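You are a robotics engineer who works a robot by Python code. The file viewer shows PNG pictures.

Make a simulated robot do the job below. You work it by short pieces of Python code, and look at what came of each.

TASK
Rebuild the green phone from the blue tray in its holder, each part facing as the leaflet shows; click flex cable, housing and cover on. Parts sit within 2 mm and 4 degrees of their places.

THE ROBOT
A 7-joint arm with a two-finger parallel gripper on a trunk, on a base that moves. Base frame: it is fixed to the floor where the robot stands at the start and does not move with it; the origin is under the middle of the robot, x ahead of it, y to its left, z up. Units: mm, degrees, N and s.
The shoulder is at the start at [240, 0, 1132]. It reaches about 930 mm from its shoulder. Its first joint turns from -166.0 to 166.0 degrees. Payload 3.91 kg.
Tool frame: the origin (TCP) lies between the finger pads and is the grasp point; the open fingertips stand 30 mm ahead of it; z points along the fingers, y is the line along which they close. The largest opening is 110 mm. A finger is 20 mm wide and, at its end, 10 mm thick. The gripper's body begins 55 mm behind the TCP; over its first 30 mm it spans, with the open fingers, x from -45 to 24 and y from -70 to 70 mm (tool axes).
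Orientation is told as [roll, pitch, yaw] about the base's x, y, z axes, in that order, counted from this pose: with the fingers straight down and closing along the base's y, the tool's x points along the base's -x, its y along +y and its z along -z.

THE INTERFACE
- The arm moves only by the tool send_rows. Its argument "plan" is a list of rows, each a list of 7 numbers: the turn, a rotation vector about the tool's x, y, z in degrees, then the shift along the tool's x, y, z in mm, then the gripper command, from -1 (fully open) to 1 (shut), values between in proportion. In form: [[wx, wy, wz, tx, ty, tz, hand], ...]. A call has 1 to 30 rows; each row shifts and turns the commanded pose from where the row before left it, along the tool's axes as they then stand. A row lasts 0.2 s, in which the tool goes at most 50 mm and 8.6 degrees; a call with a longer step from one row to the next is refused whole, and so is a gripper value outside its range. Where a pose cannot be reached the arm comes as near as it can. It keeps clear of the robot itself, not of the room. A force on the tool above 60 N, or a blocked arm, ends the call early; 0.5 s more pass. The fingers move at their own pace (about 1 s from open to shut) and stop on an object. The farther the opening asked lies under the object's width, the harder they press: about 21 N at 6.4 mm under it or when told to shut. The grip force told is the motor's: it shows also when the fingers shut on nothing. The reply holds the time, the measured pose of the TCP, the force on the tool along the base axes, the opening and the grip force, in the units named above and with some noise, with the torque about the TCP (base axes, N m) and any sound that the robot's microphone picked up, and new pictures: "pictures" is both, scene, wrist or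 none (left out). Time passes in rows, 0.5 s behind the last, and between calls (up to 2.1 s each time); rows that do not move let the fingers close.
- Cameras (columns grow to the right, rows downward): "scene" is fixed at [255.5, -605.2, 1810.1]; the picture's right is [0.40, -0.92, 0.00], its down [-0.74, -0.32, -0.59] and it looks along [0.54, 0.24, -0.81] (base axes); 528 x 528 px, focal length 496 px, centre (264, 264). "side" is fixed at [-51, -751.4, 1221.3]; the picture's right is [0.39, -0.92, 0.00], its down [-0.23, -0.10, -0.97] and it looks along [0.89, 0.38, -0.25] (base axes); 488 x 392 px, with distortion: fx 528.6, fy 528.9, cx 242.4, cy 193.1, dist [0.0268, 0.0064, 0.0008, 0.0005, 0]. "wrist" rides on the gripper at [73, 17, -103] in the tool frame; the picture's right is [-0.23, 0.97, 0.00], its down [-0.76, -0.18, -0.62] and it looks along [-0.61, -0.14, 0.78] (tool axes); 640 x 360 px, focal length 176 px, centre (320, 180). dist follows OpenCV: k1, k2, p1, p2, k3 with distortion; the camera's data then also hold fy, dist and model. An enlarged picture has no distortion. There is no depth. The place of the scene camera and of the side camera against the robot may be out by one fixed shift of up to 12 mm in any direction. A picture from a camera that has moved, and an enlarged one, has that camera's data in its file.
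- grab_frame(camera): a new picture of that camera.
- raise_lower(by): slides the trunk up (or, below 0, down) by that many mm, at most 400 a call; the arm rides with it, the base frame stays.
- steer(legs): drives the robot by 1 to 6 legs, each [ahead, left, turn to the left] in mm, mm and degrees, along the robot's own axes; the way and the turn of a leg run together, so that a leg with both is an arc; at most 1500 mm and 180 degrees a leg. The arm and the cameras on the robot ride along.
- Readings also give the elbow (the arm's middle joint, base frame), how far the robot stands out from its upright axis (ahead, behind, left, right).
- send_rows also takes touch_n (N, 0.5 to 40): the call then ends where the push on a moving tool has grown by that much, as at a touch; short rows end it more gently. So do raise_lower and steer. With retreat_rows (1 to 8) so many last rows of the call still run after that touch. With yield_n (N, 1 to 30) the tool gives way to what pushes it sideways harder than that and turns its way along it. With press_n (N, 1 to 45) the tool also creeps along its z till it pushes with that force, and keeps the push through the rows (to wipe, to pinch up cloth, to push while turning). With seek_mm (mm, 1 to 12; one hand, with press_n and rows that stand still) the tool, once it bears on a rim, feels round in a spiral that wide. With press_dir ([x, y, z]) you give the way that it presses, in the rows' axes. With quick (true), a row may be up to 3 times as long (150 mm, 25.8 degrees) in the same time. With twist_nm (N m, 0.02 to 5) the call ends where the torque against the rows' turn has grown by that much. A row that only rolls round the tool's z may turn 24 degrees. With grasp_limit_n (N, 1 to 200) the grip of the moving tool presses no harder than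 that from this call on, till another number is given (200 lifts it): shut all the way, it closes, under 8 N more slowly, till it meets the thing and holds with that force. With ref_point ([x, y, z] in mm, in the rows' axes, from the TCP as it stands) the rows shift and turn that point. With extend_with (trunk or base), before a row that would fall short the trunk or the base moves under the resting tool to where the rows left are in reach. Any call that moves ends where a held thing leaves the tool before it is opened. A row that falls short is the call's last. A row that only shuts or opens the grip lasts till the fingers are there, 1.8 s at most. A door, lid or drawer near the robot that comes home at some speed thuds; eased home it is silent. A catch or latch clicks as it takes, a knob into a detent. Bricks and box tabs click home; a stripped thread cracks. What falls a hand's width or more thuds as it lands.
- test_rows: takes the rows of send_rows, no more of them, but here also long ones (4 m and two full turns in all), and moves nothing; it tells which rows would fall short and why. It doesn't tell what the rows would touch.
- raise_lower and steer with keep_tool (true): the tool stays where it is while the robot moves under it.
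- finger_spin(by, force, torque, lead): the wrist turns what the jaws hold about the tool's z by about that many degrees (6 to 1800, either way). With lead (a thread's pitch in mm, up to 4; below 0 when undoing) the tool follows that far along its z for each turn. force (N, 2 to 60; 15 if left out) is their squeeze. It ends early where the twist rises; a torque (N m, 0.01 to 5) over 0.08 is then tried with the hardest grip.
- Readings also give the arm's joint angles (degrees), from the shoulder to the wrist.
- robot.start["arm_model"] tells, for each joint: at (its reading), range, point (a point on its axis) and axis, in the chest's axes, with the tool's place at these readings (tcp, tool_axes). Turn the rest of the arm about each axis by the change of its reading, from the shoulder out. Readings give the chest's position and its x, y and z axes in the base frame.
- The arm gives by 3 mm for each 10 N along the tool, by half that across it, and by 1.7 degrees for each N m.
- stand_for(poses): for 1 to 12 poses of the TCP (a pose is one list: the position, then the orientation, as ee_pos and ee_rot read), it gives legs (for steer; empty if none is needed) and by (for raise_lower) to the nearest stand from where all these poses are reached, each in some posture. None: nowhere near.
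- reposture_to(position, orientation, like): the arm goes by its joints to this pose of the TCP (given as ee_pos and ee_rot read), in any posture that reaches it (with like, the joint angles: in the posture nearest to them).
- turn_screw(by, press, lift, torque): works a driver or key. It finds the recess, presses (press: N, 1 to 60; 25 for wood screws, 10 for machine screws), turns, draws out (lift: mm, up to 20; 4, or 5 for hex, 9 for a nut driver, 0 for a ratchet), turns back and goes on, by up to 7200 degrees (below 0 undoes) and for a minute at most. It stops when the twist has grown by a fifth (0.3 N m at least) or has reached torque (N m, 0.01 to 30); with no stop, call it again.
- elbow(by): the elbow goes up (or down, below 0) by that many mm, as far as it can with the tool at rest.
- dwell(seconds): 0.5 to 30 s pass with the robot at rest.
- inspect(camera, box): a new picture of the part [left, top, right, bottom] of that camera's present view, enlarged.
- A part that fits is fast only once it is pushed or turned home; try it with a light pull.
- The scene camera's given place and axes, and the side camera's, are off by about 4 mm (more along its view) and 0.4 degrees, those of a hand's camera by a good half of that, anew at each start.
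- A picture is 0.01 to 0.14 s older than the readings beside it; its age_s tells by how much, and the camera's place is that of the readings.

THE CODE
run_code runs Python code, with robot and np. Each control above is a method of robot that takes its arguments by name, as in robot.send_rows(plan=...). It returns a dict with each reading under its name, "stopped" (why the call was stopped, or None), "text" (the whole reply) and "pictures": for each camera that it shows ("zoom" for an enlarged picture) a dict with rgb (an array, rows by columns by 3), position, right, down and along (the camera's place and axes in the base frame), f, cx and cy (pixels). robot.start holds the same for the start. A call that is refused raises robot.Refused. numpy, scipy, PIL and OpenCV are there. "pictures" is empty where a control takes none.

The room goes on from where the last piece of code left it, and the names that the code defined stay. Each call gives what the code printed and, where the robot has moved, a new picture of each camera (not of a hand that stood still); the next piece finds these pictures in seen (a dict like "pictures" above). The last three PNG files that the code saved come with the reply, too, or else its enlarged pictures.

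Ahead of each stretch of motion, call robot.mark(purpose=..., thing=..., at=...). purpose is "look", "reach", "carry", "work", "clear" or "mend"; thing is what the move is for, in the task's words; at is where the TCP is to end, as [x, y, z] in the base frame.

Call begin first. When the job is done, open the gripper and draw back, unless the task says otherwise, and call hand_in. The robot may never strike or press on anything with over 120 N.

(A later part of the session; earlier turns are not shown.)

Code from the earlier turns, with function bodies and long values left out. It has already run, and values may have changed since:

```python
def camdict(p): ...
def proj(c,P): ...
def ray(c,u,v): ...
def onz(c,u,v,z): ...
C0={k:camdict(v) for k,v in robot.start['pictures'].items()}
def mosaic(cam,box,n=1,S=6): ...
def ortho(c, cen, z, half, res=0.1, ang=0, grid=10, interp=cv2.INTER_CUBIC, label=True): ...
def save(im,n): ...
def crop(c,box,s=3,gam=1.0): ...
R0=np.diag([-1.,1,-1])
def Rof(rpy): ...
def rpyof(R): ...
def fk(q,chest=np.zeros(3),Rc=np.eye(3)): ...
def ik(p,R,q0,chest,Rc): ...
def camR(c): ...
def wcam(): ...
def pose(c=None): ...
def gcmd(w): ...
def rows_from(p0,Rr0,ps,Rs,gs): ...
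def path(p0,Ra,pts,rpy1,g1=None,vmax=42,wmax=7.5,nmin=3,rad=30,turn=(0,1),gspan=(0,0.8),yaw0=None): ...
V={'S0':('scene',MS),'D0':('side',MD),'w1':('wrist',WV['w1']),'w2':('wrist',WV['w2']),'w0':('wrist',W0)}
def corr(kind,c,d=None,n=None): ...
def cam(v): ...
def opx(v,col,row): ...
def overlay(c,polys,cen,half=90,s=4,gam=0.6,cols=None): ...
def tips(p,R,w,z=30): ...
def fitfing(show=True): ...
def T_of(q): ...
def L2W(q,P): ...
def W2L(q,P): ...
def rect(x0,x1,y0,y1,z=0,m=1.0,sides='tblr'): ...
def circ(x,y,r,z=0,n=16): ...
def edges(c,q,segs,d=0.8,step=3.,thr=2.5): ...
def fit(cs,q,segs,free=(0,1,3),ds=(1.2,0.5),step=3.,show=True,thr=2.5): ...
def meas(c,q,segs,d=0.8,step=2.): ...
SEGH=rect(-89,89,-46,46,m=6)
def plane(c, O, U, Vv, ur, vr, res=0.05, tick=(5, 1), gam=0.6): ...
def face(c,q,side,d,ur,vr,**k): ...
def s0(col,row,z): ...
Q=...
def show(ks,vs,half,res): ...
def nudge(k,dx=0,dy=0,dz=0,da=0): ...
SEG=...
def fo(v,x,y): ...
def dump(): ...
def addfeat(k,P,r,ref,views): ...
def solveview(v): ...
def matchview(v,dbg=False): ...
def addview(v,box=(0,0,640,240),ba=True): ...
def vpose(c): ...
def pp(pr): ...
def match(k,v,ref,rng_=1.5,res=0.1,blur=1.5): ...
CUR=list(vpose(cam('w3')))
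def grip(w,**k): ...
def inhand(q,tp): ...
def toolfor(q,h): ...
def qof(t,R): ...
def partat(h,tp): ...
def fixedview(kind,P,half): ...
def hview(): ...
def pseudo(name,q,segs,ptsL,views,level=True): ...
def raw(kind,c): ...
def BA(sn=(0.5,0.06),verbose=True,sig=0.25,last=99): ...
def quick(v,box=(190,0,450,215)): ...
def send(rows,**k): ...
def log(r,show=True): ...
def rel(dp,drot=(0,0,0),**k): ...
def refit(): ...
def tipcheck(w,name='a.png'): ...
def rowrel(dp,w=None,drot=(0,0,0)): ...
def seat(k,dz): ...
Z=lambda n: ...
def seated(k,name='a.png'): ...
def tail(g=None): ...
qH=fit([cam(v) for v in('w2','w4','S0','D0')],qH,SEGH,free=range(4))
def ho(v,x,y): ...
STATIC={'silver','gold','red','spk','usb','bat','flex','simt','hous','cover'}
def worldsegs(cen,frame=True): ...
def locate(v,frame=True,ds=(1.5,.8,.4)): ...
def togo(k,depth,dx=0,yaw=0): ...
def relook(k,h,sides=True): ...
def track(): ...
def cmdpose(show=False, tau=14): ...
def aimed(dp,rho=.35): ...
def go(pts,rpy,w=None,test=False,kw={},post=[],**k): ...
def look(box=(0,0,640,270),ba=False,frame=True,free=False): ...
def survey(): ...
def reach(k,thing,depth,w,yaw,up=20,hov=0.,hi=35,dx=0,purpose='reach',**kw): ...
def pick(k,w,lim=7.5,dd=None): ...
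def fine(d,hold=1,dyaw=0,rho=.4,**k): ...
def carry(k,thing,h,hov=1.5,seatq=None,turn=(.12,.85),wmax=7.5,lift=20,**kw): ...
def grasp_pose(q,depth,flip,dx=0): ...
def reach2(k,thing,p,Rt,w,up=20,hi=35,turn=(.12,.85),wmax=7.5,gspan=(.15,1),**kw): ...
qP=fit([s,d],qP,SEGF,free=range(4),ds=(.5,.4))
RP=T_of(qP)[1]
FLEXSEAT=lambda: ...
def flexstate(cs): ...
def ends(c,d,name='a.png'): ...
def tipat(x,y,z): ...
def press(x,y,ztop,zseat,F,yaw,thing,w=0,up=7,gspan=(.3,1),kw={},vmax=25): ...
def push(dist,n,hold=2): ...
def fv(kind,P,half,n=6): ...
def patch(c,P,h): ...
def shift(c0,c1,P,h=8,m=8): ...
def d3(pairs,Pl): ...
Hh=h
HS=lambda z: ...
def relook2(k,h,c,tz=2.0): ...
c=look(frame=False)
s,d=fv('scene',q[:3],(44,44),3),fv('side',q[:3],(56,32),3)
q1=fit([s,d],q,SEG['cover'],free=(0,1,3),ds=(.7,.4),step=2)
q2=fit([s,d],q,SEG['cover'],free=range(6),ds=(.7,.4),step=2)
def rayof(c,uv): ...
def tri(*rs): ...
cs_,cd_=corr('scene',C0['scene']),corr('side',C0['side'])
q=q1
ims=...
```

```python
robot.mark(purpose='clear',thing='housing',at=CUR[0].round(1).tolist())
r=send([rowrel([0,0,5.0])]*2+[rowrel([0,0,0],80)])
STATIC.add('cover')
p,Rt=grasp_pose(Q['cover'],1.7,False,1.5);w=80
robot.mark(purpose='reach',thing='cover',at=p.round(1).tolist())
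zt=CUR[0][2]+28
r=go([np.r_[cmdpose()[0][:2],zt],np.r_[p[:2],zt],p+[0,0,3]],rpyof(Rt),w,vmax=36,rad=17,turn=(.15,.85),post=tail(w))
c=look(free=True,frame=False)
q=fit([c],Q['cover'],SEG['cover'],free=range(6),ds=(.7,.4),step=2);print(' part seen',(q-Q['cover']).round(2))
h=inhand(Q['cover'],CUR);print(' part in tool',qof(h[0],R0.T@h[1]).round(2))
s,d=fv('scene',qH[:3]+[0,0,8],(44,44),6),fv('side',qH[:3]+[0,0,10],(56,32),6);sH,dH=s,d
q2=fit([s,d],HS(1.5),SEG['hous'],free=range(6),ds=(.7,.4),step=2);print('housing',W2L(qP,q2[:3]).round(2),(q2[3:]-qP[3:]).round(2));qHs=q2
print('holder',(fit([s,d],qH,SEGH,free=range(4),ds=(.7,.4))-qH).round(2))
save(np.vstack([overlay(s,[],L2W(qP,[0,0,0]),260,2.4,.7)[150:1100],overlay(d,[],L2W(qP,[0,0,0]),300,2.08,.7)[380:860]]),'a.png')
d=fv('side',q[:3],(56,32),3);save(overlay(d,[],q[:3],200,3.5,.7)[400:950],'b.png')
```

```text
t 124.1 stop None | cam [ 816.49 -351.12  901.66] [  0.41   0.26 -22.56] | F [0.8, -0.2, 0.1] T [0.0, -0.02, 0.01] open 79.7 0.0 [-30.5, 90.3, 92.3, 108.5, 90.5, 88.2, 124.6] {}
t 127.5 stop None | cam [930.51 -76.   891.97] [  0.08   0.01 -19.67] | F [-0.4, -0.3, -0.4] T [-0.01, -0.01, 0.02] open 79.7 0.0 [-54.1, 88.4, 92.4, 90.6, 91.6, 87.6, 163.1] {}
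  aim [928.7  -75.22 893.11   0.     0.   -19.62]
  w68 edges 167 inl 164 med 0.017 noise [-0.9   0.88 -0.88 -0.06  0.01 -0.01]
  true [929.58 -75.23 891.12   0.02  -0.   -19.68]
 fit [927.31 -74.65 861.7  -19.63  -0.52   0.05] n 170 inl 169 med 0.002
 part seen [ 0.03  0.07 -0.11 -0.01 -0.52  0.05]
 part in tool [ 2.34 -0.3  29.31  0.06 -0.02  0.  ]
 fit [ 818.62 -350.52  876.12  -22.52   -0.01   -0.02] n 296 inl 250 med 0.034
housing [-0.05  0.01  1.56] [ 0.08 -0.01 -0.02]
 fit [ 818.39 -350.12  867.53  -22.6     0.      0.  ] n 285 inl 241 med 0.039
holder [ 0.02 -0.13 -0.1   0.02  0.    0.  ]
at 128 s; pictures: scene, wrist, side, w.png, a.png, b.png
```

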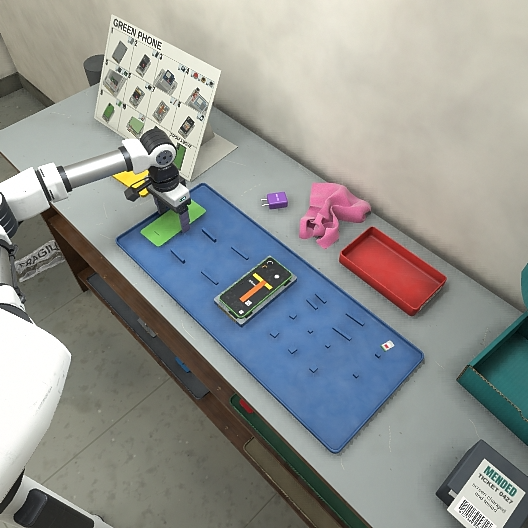

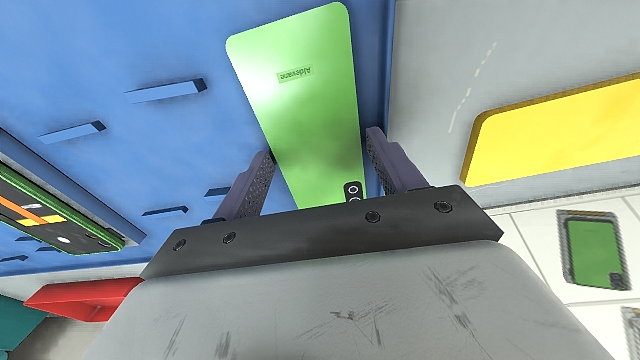

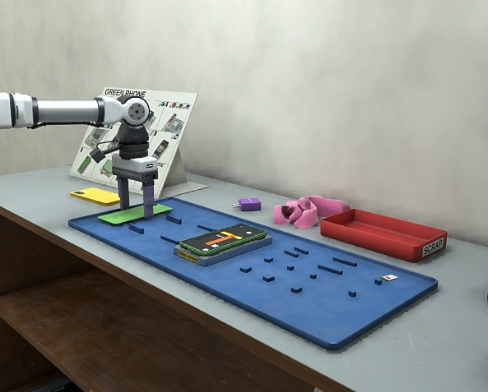

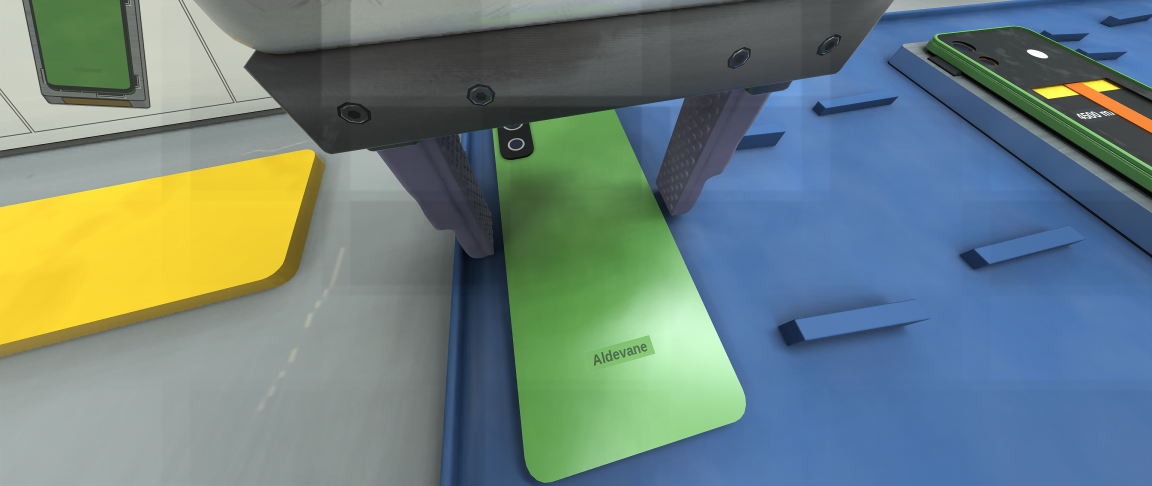

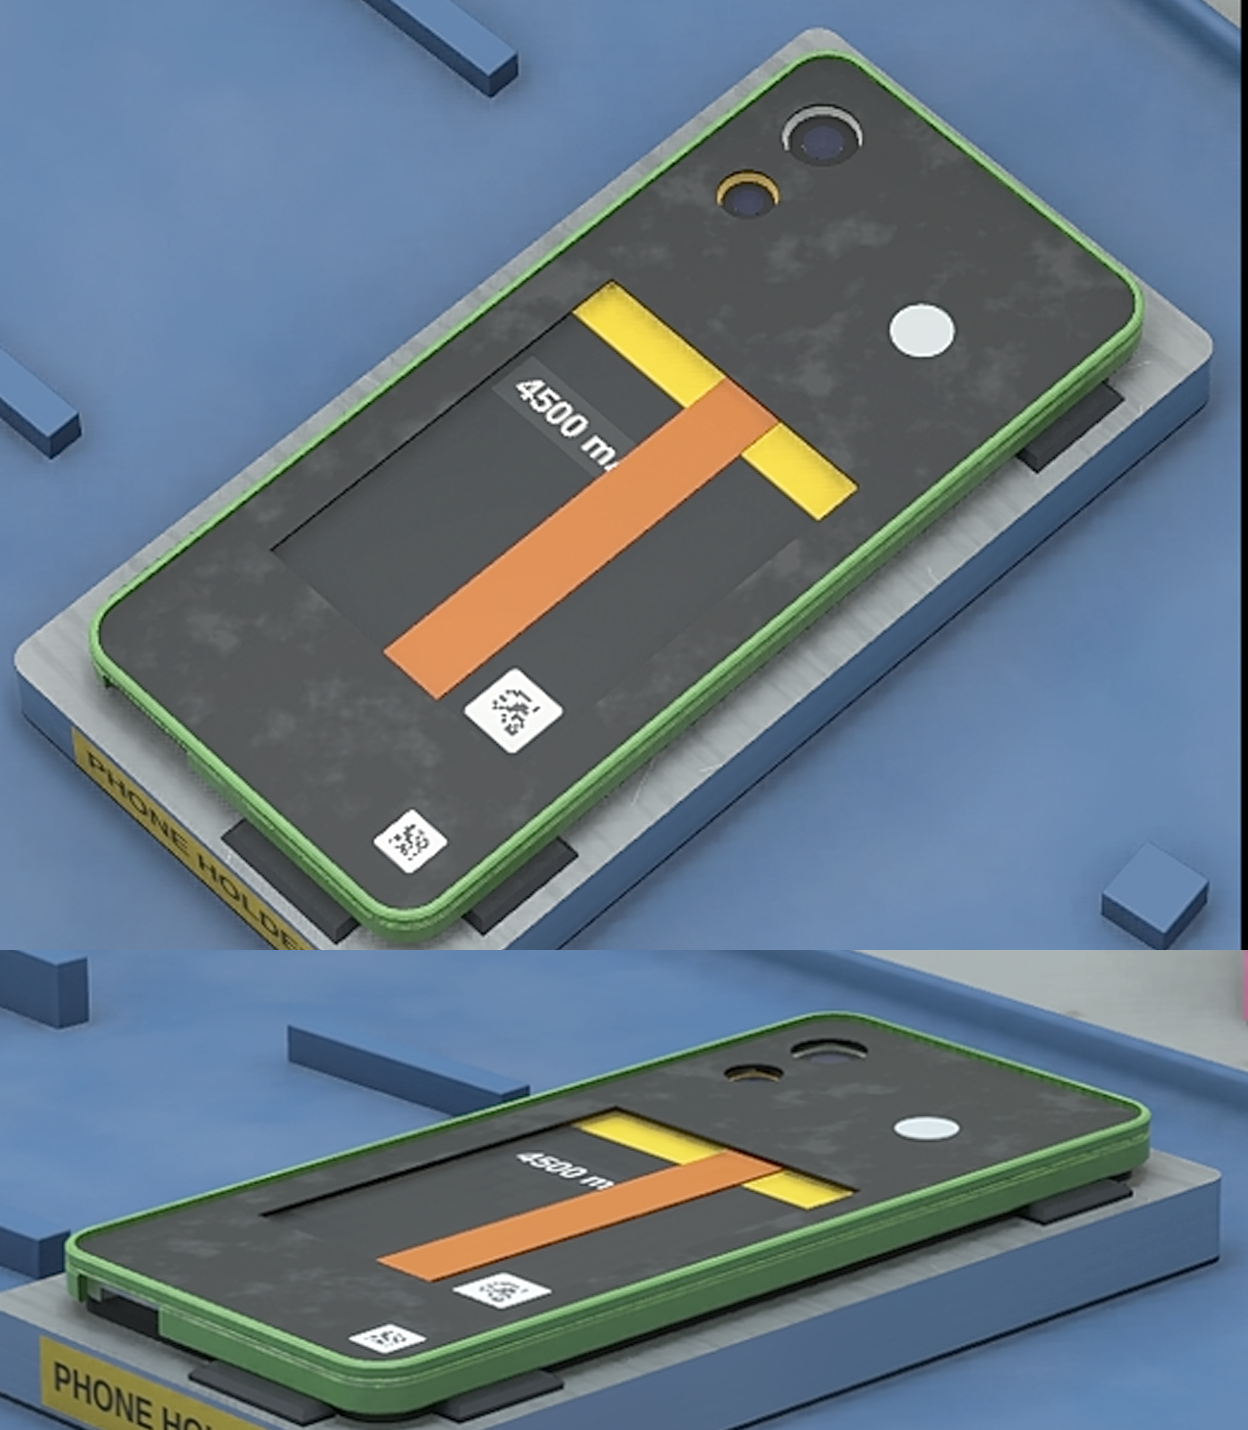

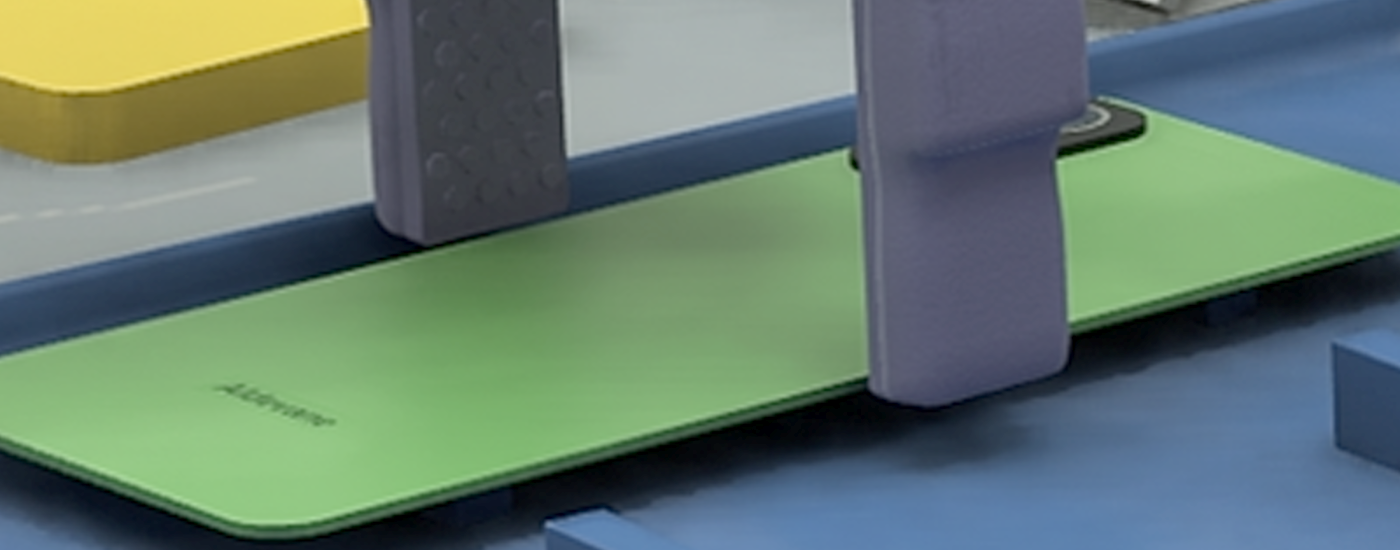

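```python
Q['hous']=qHs.copy();STATIC.add('hous')
dp=aimed([0,0,-1.1],.5);dp[:2]=0;print(dp)
r=send([rowrel(dp),rowrel([0,0,0],66.5)],grasp_limit_n=12)
c=look(frame=False)
q=fit([c],Q['cover'],SEG['cover'],free=(0,1,2,3,5),ds=(.7,.4),step=2);print(' part seen',(q-Q['cover']).round(2))
Hc=inhand(q,CUR);print(' part in tool',qof(Hc[0],R0.T@Hc[1]).round(2))
d=fv('side',q[:3],(56,32),3);save(overlay(d,[],q[:3],200,3.5,.7)[400:950],'b.png')
```

```text
[ 0.          0.         -0.71156518]
t 128.8 stop None | cam [929.48 -75.59 890.88] [  0.    -0.14 -19.73] | F [-0.7, -0.1, -0.7] T [0.0, 0.02, 0.02] open 72.3 12.4 [-54.2, 88.3, 92.5, 90.6, 91.7, 87.5, 163.2] {}
  w69 edges 151 inl 140 med 0.028 noise [-0.12  0.28 -1.04 -0.09  0.05  0.09]
  true [929.34 -75.37 889.85  -0.09  -0.13 -19.64]
 fit [927.31 -74.71 861.93 -19.6    0.    -0.08] n 168 inl 163 med 0.003
 part seen [ 0.03  0.01  0.12  0.02  0.   -0.08]
 part in tool [ 2.19 -0.01 27.92  0.04  0.09  0.05]
at 129 s; pictures: scene, wrist, side, w.png, b.png
```

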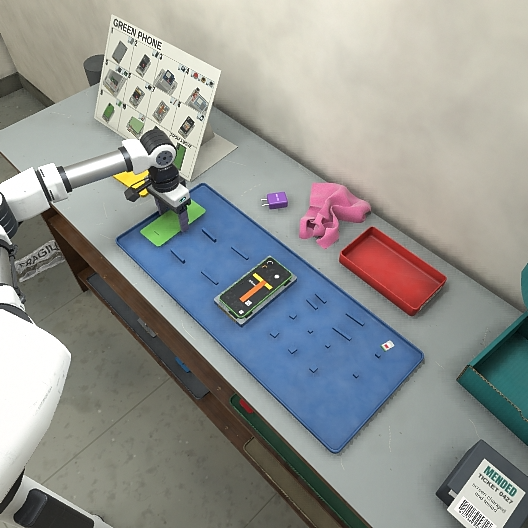

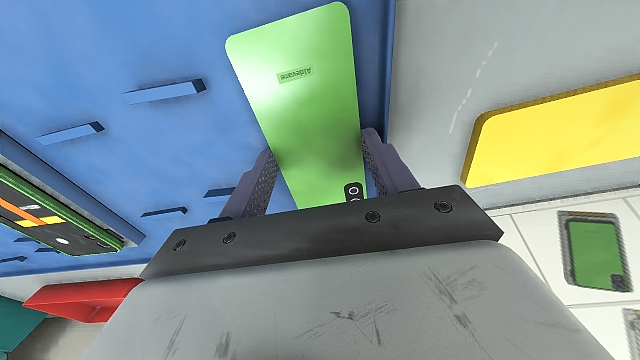

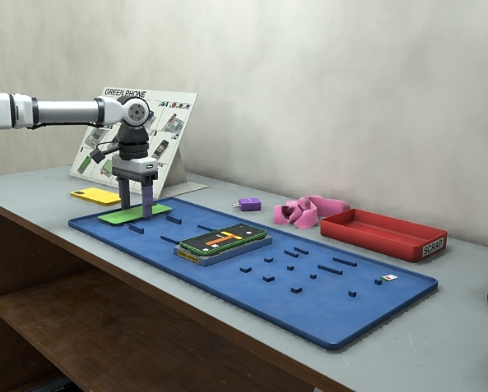

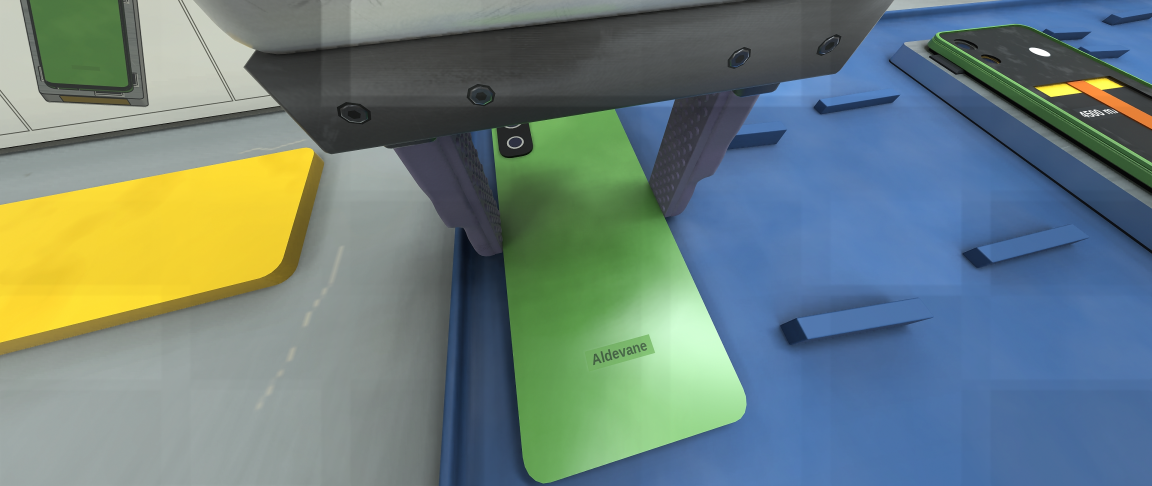

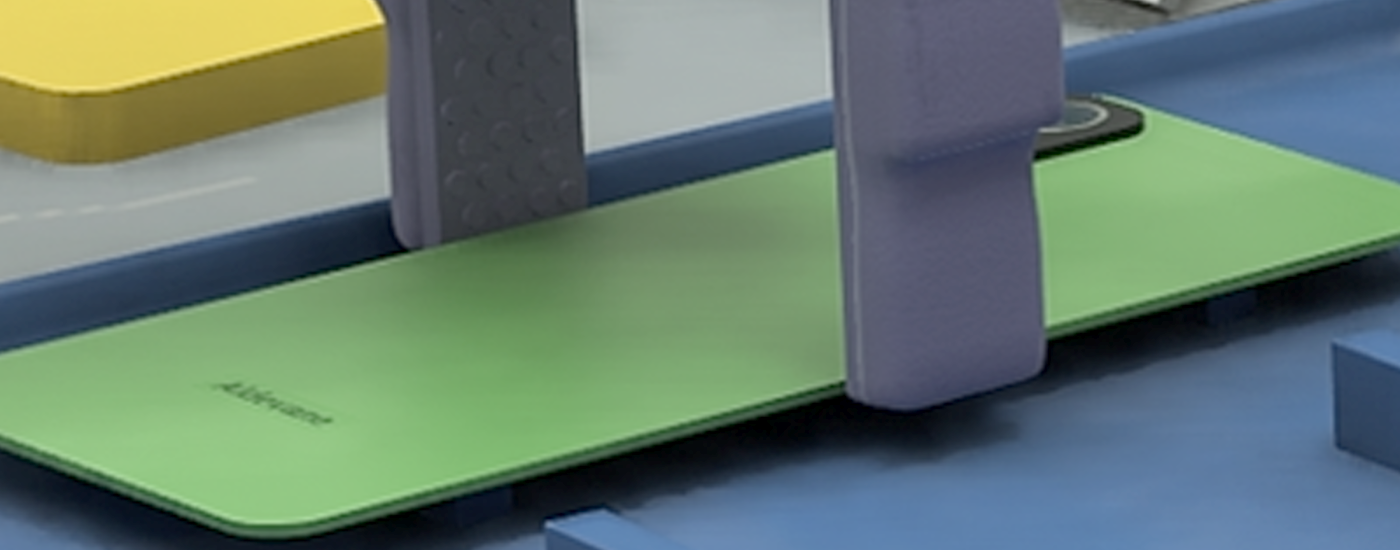

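```python
STATIC.discard('cover');STATIC.discard('hous')
qHs[4:]=0
CS=lambda z:qHs+[0,0,z,0,0,0]
r=carry('cover','cover',Hc,2.4,seatq=CS(3.7),lift=18)
c=look(free=True,frame=False)
def relook3(c,h,held=True,q0=None):
    q0=partat(h,CUR) if q0 is None else q0
    q=fit([c],q0,SEG['cover'],free=(0,1,2,3,5),ds=(.6,.4,.3),step=2);print(' slip',(q-q0).round(2))
    print(' WRIST vs housing',W2L(qHs,q[:3]).round(2),(q[3:]-qHs[3:]).round(2))
    s,d=fv('scene',qH[:3]+[0,0,8],(44,44),3),fv('side',qH[:3]+[0,0,10],(56,32),3)
    q2=fit([s,d],q,SEG['cover'],free=range(6),ds=(.5,.35),step=2);print(' FIXED vs housing',W2L(qHs,q2[:3]).round(2),(q2[3:]-qHs[3:]).round(2))
    save(np.vstack([overlay(s,[],L2W(qP,[0,0,0]),260,2.4,.7)[150:1100],overlay(d,[],L2W(qP,[0,0,0]),300,2.08,.7)[380:860]]),'a.png')
    return q,q2,s,d
q,q2,s,d=relook3(c,Hc)
```

```text
t 132.5 stop None | cam [ 820.33 -351.56  910.01] [ -0.25   0.37 -22.21] | F [-0.6, -0.3, 0.7] T [0.03, -0.03, 0.0] open 72.3 11.7 [-30.6, 91.4, 91.5, 107.8, 88.8, 88.1, 125.0] {}
  aim [ 820.64 -351.3   913.14   -0.09   -0.05  -22.56]
  w70 edges 128 inl 117 med 0.02 noise [ 0.22  0.24  0.15 -0.01 -0.03 -0.03]
  true [ 820.57 -351.37  910.19   -0.25    0.34  -22.24]
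 fit [ 818.35 -350.62  882.24  -22.19   -0.15    0.37] n 169 inl 164 med 0.006
 slip [ 0.   -0.02 -0.05  0.01  0.   -0.02]
 WRIST vs housing [-0.22 -0.19  6.12] [ 0.33 -0.15  0.37]
 fit [ 818.35 -350.7   882.39  -22.2    -0.04    0.31] n 286 inl 273 med 0.017
 FIXED vs housing [-0.18 -0.26  6.27] [ 0.32 -0.04  0.31]
at 133 s; pictures: scene, wrist, side, w.png, a.png
```

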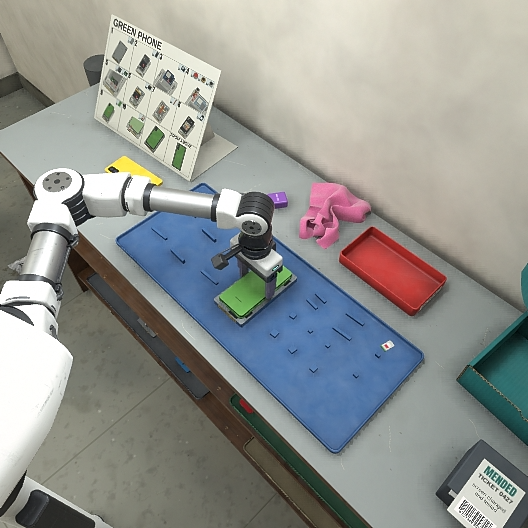

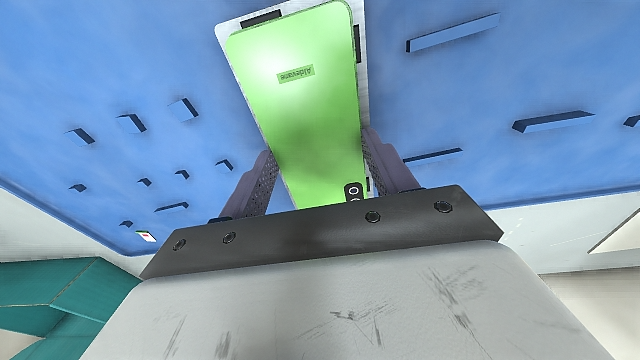

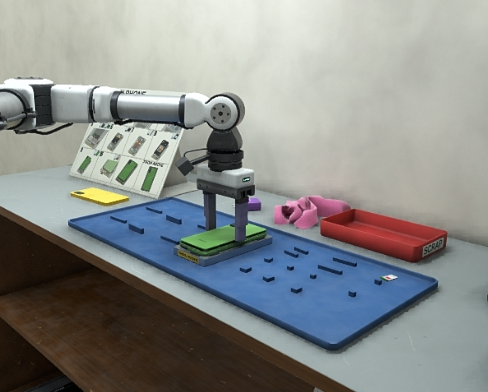

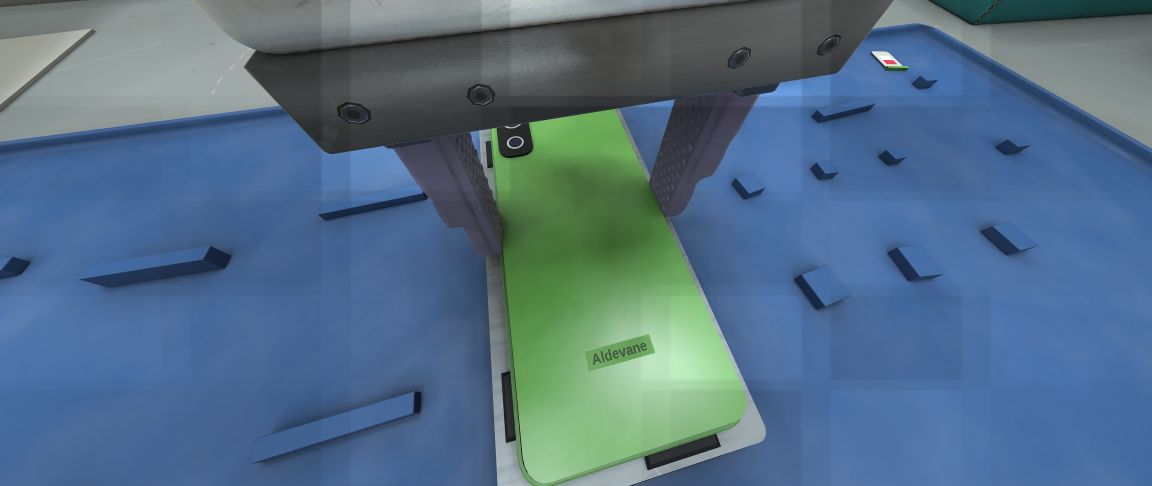

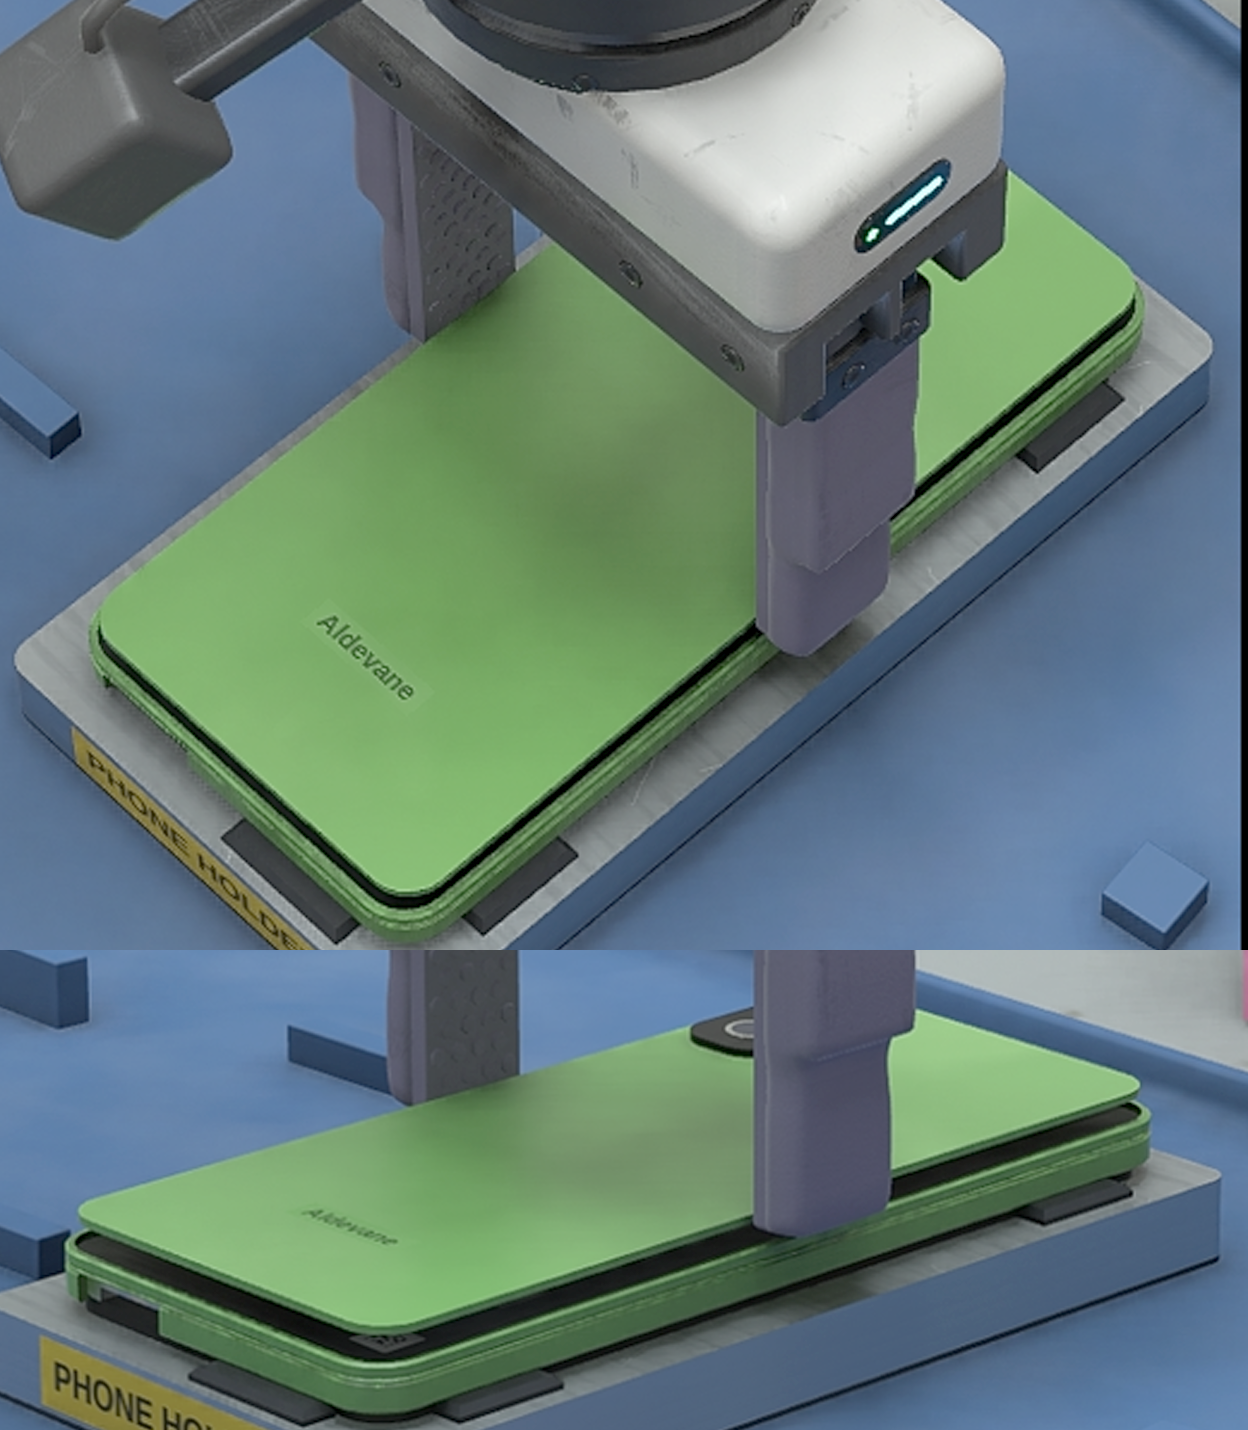

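```python
dp=aimed(RP@np.array([.2,.22,-2.45]),.5);print(dp.round(2))
r=send([rowrel(dp*[1,1,.5],None,RP@[.05,-.22,-.22]),rowrel(dp*[0,0,.5])]+Z(1))
c=look(frame=False);q,q2,s,d=relook3(c,Hc)
```

```text
[ 0.24  0.1  -2.42]
t 133.2 stop None | cam [ 821.75 -351.07  908.22] [  0.2   -0.06 -22.74] | F [0.3, 0.3, -1.4] T [0.0, 0.04, -0.03] open 72.3 11.4 [-30.5, 91.4, 91.8, 108.0, 89.4, 87.9, 125.3] {}
  w71 edges 124 inl 111 med 0.014 noise [-0.85 -0.06 -0.5  -0.05  0.02 -0.01]
  true [ 820.86 -351.23  907.75    0.15   -0.07  -22.74]
 fit [ 818.9  -350.35  879.79  -22.71    0.24   -0.  ] n 167 inl 162 med 0.004
 slip [ 0.   -0.01 -0.04 -0.    0.    0.02]
 WRIST vs housing [0.19 0.27 3.67] [-0.18  0.24 -0.  ]
 fit [ 818.94 -350.45  879.88  -22.73    0.32   -0.06] n 303 inl 289 med 0.02
 FIXED vs housing [0.27 0.19 3.76] [-0.2   0.32 -0.06]
at 133 s; pictures: scene, wrist, side, w.png, a.png
```

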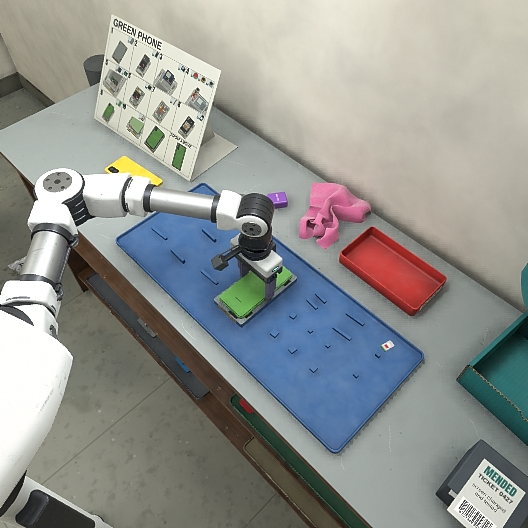

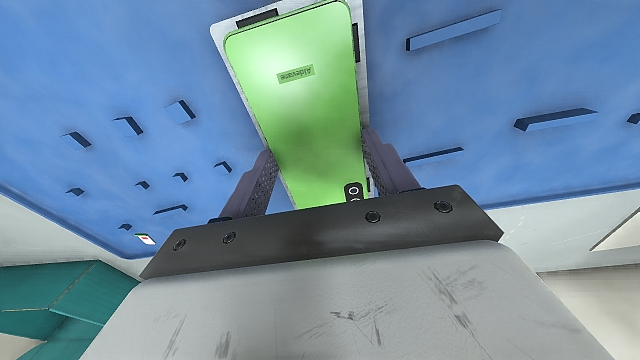

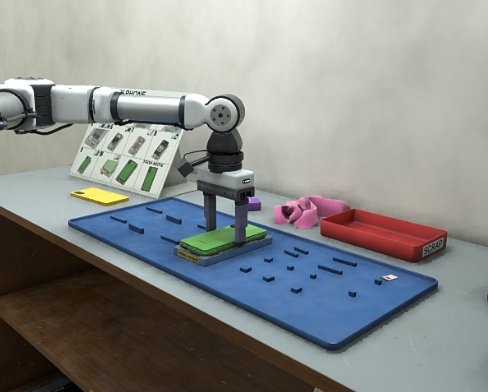

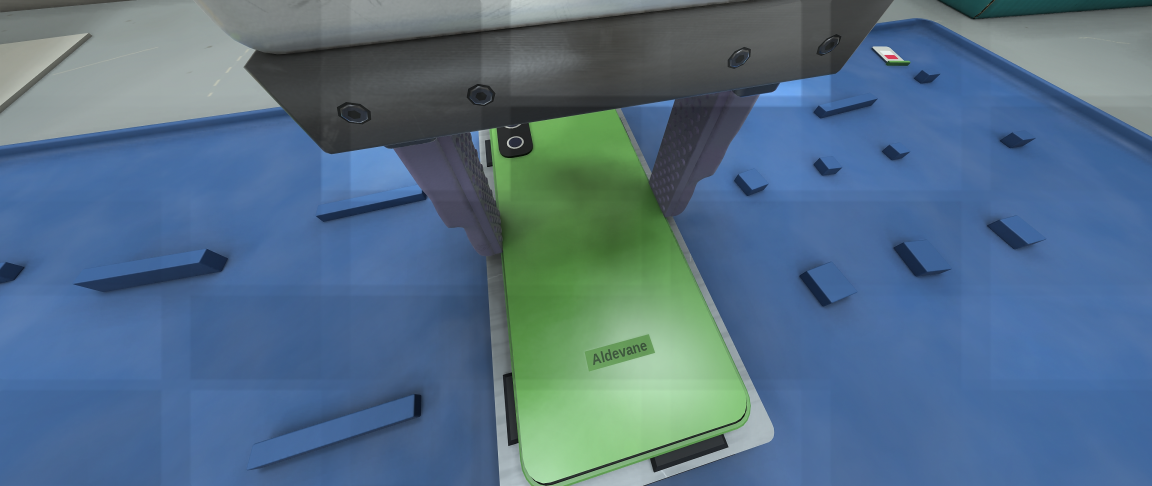

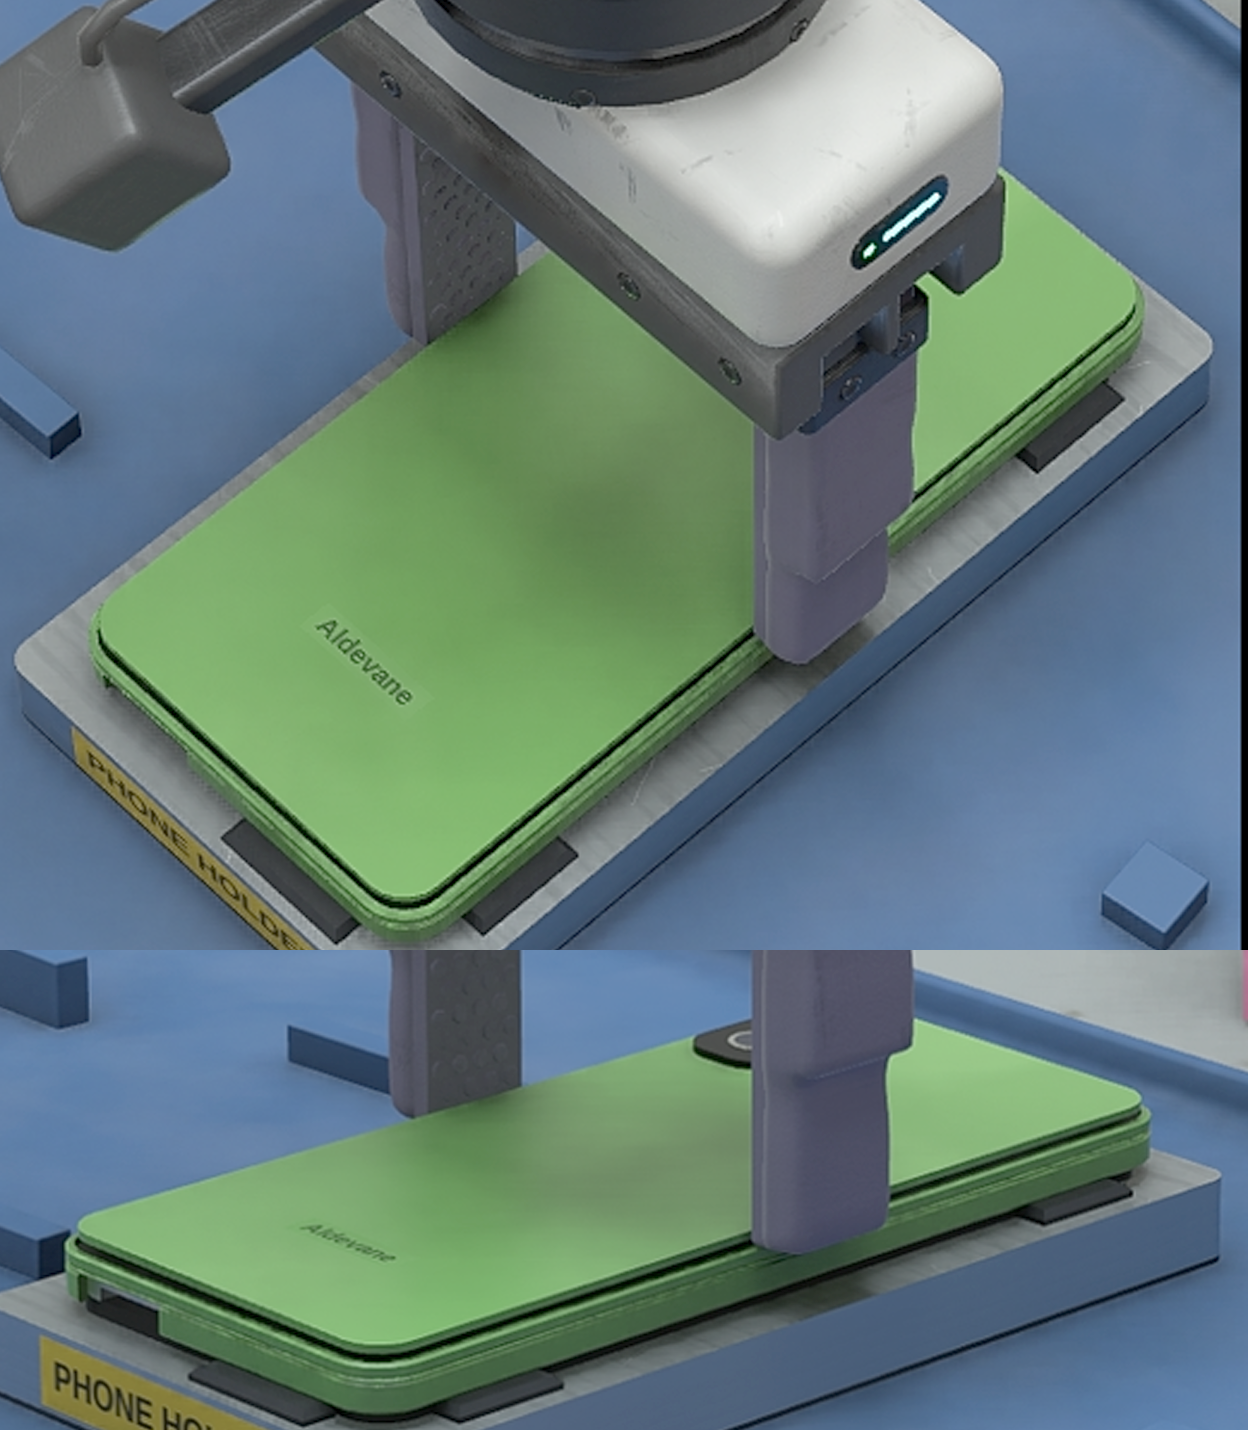

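```python
r=send([rowrel(RP@np.array([-.17,-.2,0]),None,(0,0,.12)),rowrel([0,0,0],76.5)])
c=look(frame=False);q,q2,s,d=relook3(c,Hc,q0=CS(2.4))
save(np.vstack([face(d,qHs,'r',-38,ur,(-8,5),res=.04,tick=(5,1)) for ur in((35,88),(-88,-35))]+[face(d,qHs,'b',-82.5,(-40,13),(-10,5),res=.04)]),'b.png')
save(ortho(c,L2W(qHs,[-60,0,0])[:2],qHs[2]+1.8,(28,44),res=.07,ang=qHs[3]),'c.png')
```

```text
t 134.1 stop None | cam [ 821.75 -350.98  908.23] [  0.2   -0.07 -22.73] | F [0.2, -0.2, -0.8] T [-0.01, -0.01, -0.01] open 76.5 0.1 [-30.5, 91.4, 91.8, 108.0, 89.4, 87.9, 125.3] {}
  w72 edges 121 inl 113 med 0.014 noise [-0.84 -0.14 -0.51 -0.05  0.02 -0.01]
  true [ 820.88 -351.22  907.74    0.14   -0.07  -22.74]
 fit [ 818.66 -350.34  878.59  -22.73    0.     -0.02] n 168 inl 168 med 0.008
 slip [ 0.04  0.18  0.07 -0.2   0.   -0.02]
 WRIST vs housing [-0.03  0.18  2.47] [-0.2   0.   -0.02]
 fit [ 818.68 -350.45  878.76  -22.72    0.04   -0.04] n 301 inl 281 med 0.025
 FIXED vs housing [0.03 0.09 2.64] [-0.2   0.04 -0.04]
at 134 s; pictures: scene, wrist, side, a.png, b.png, c.png
```

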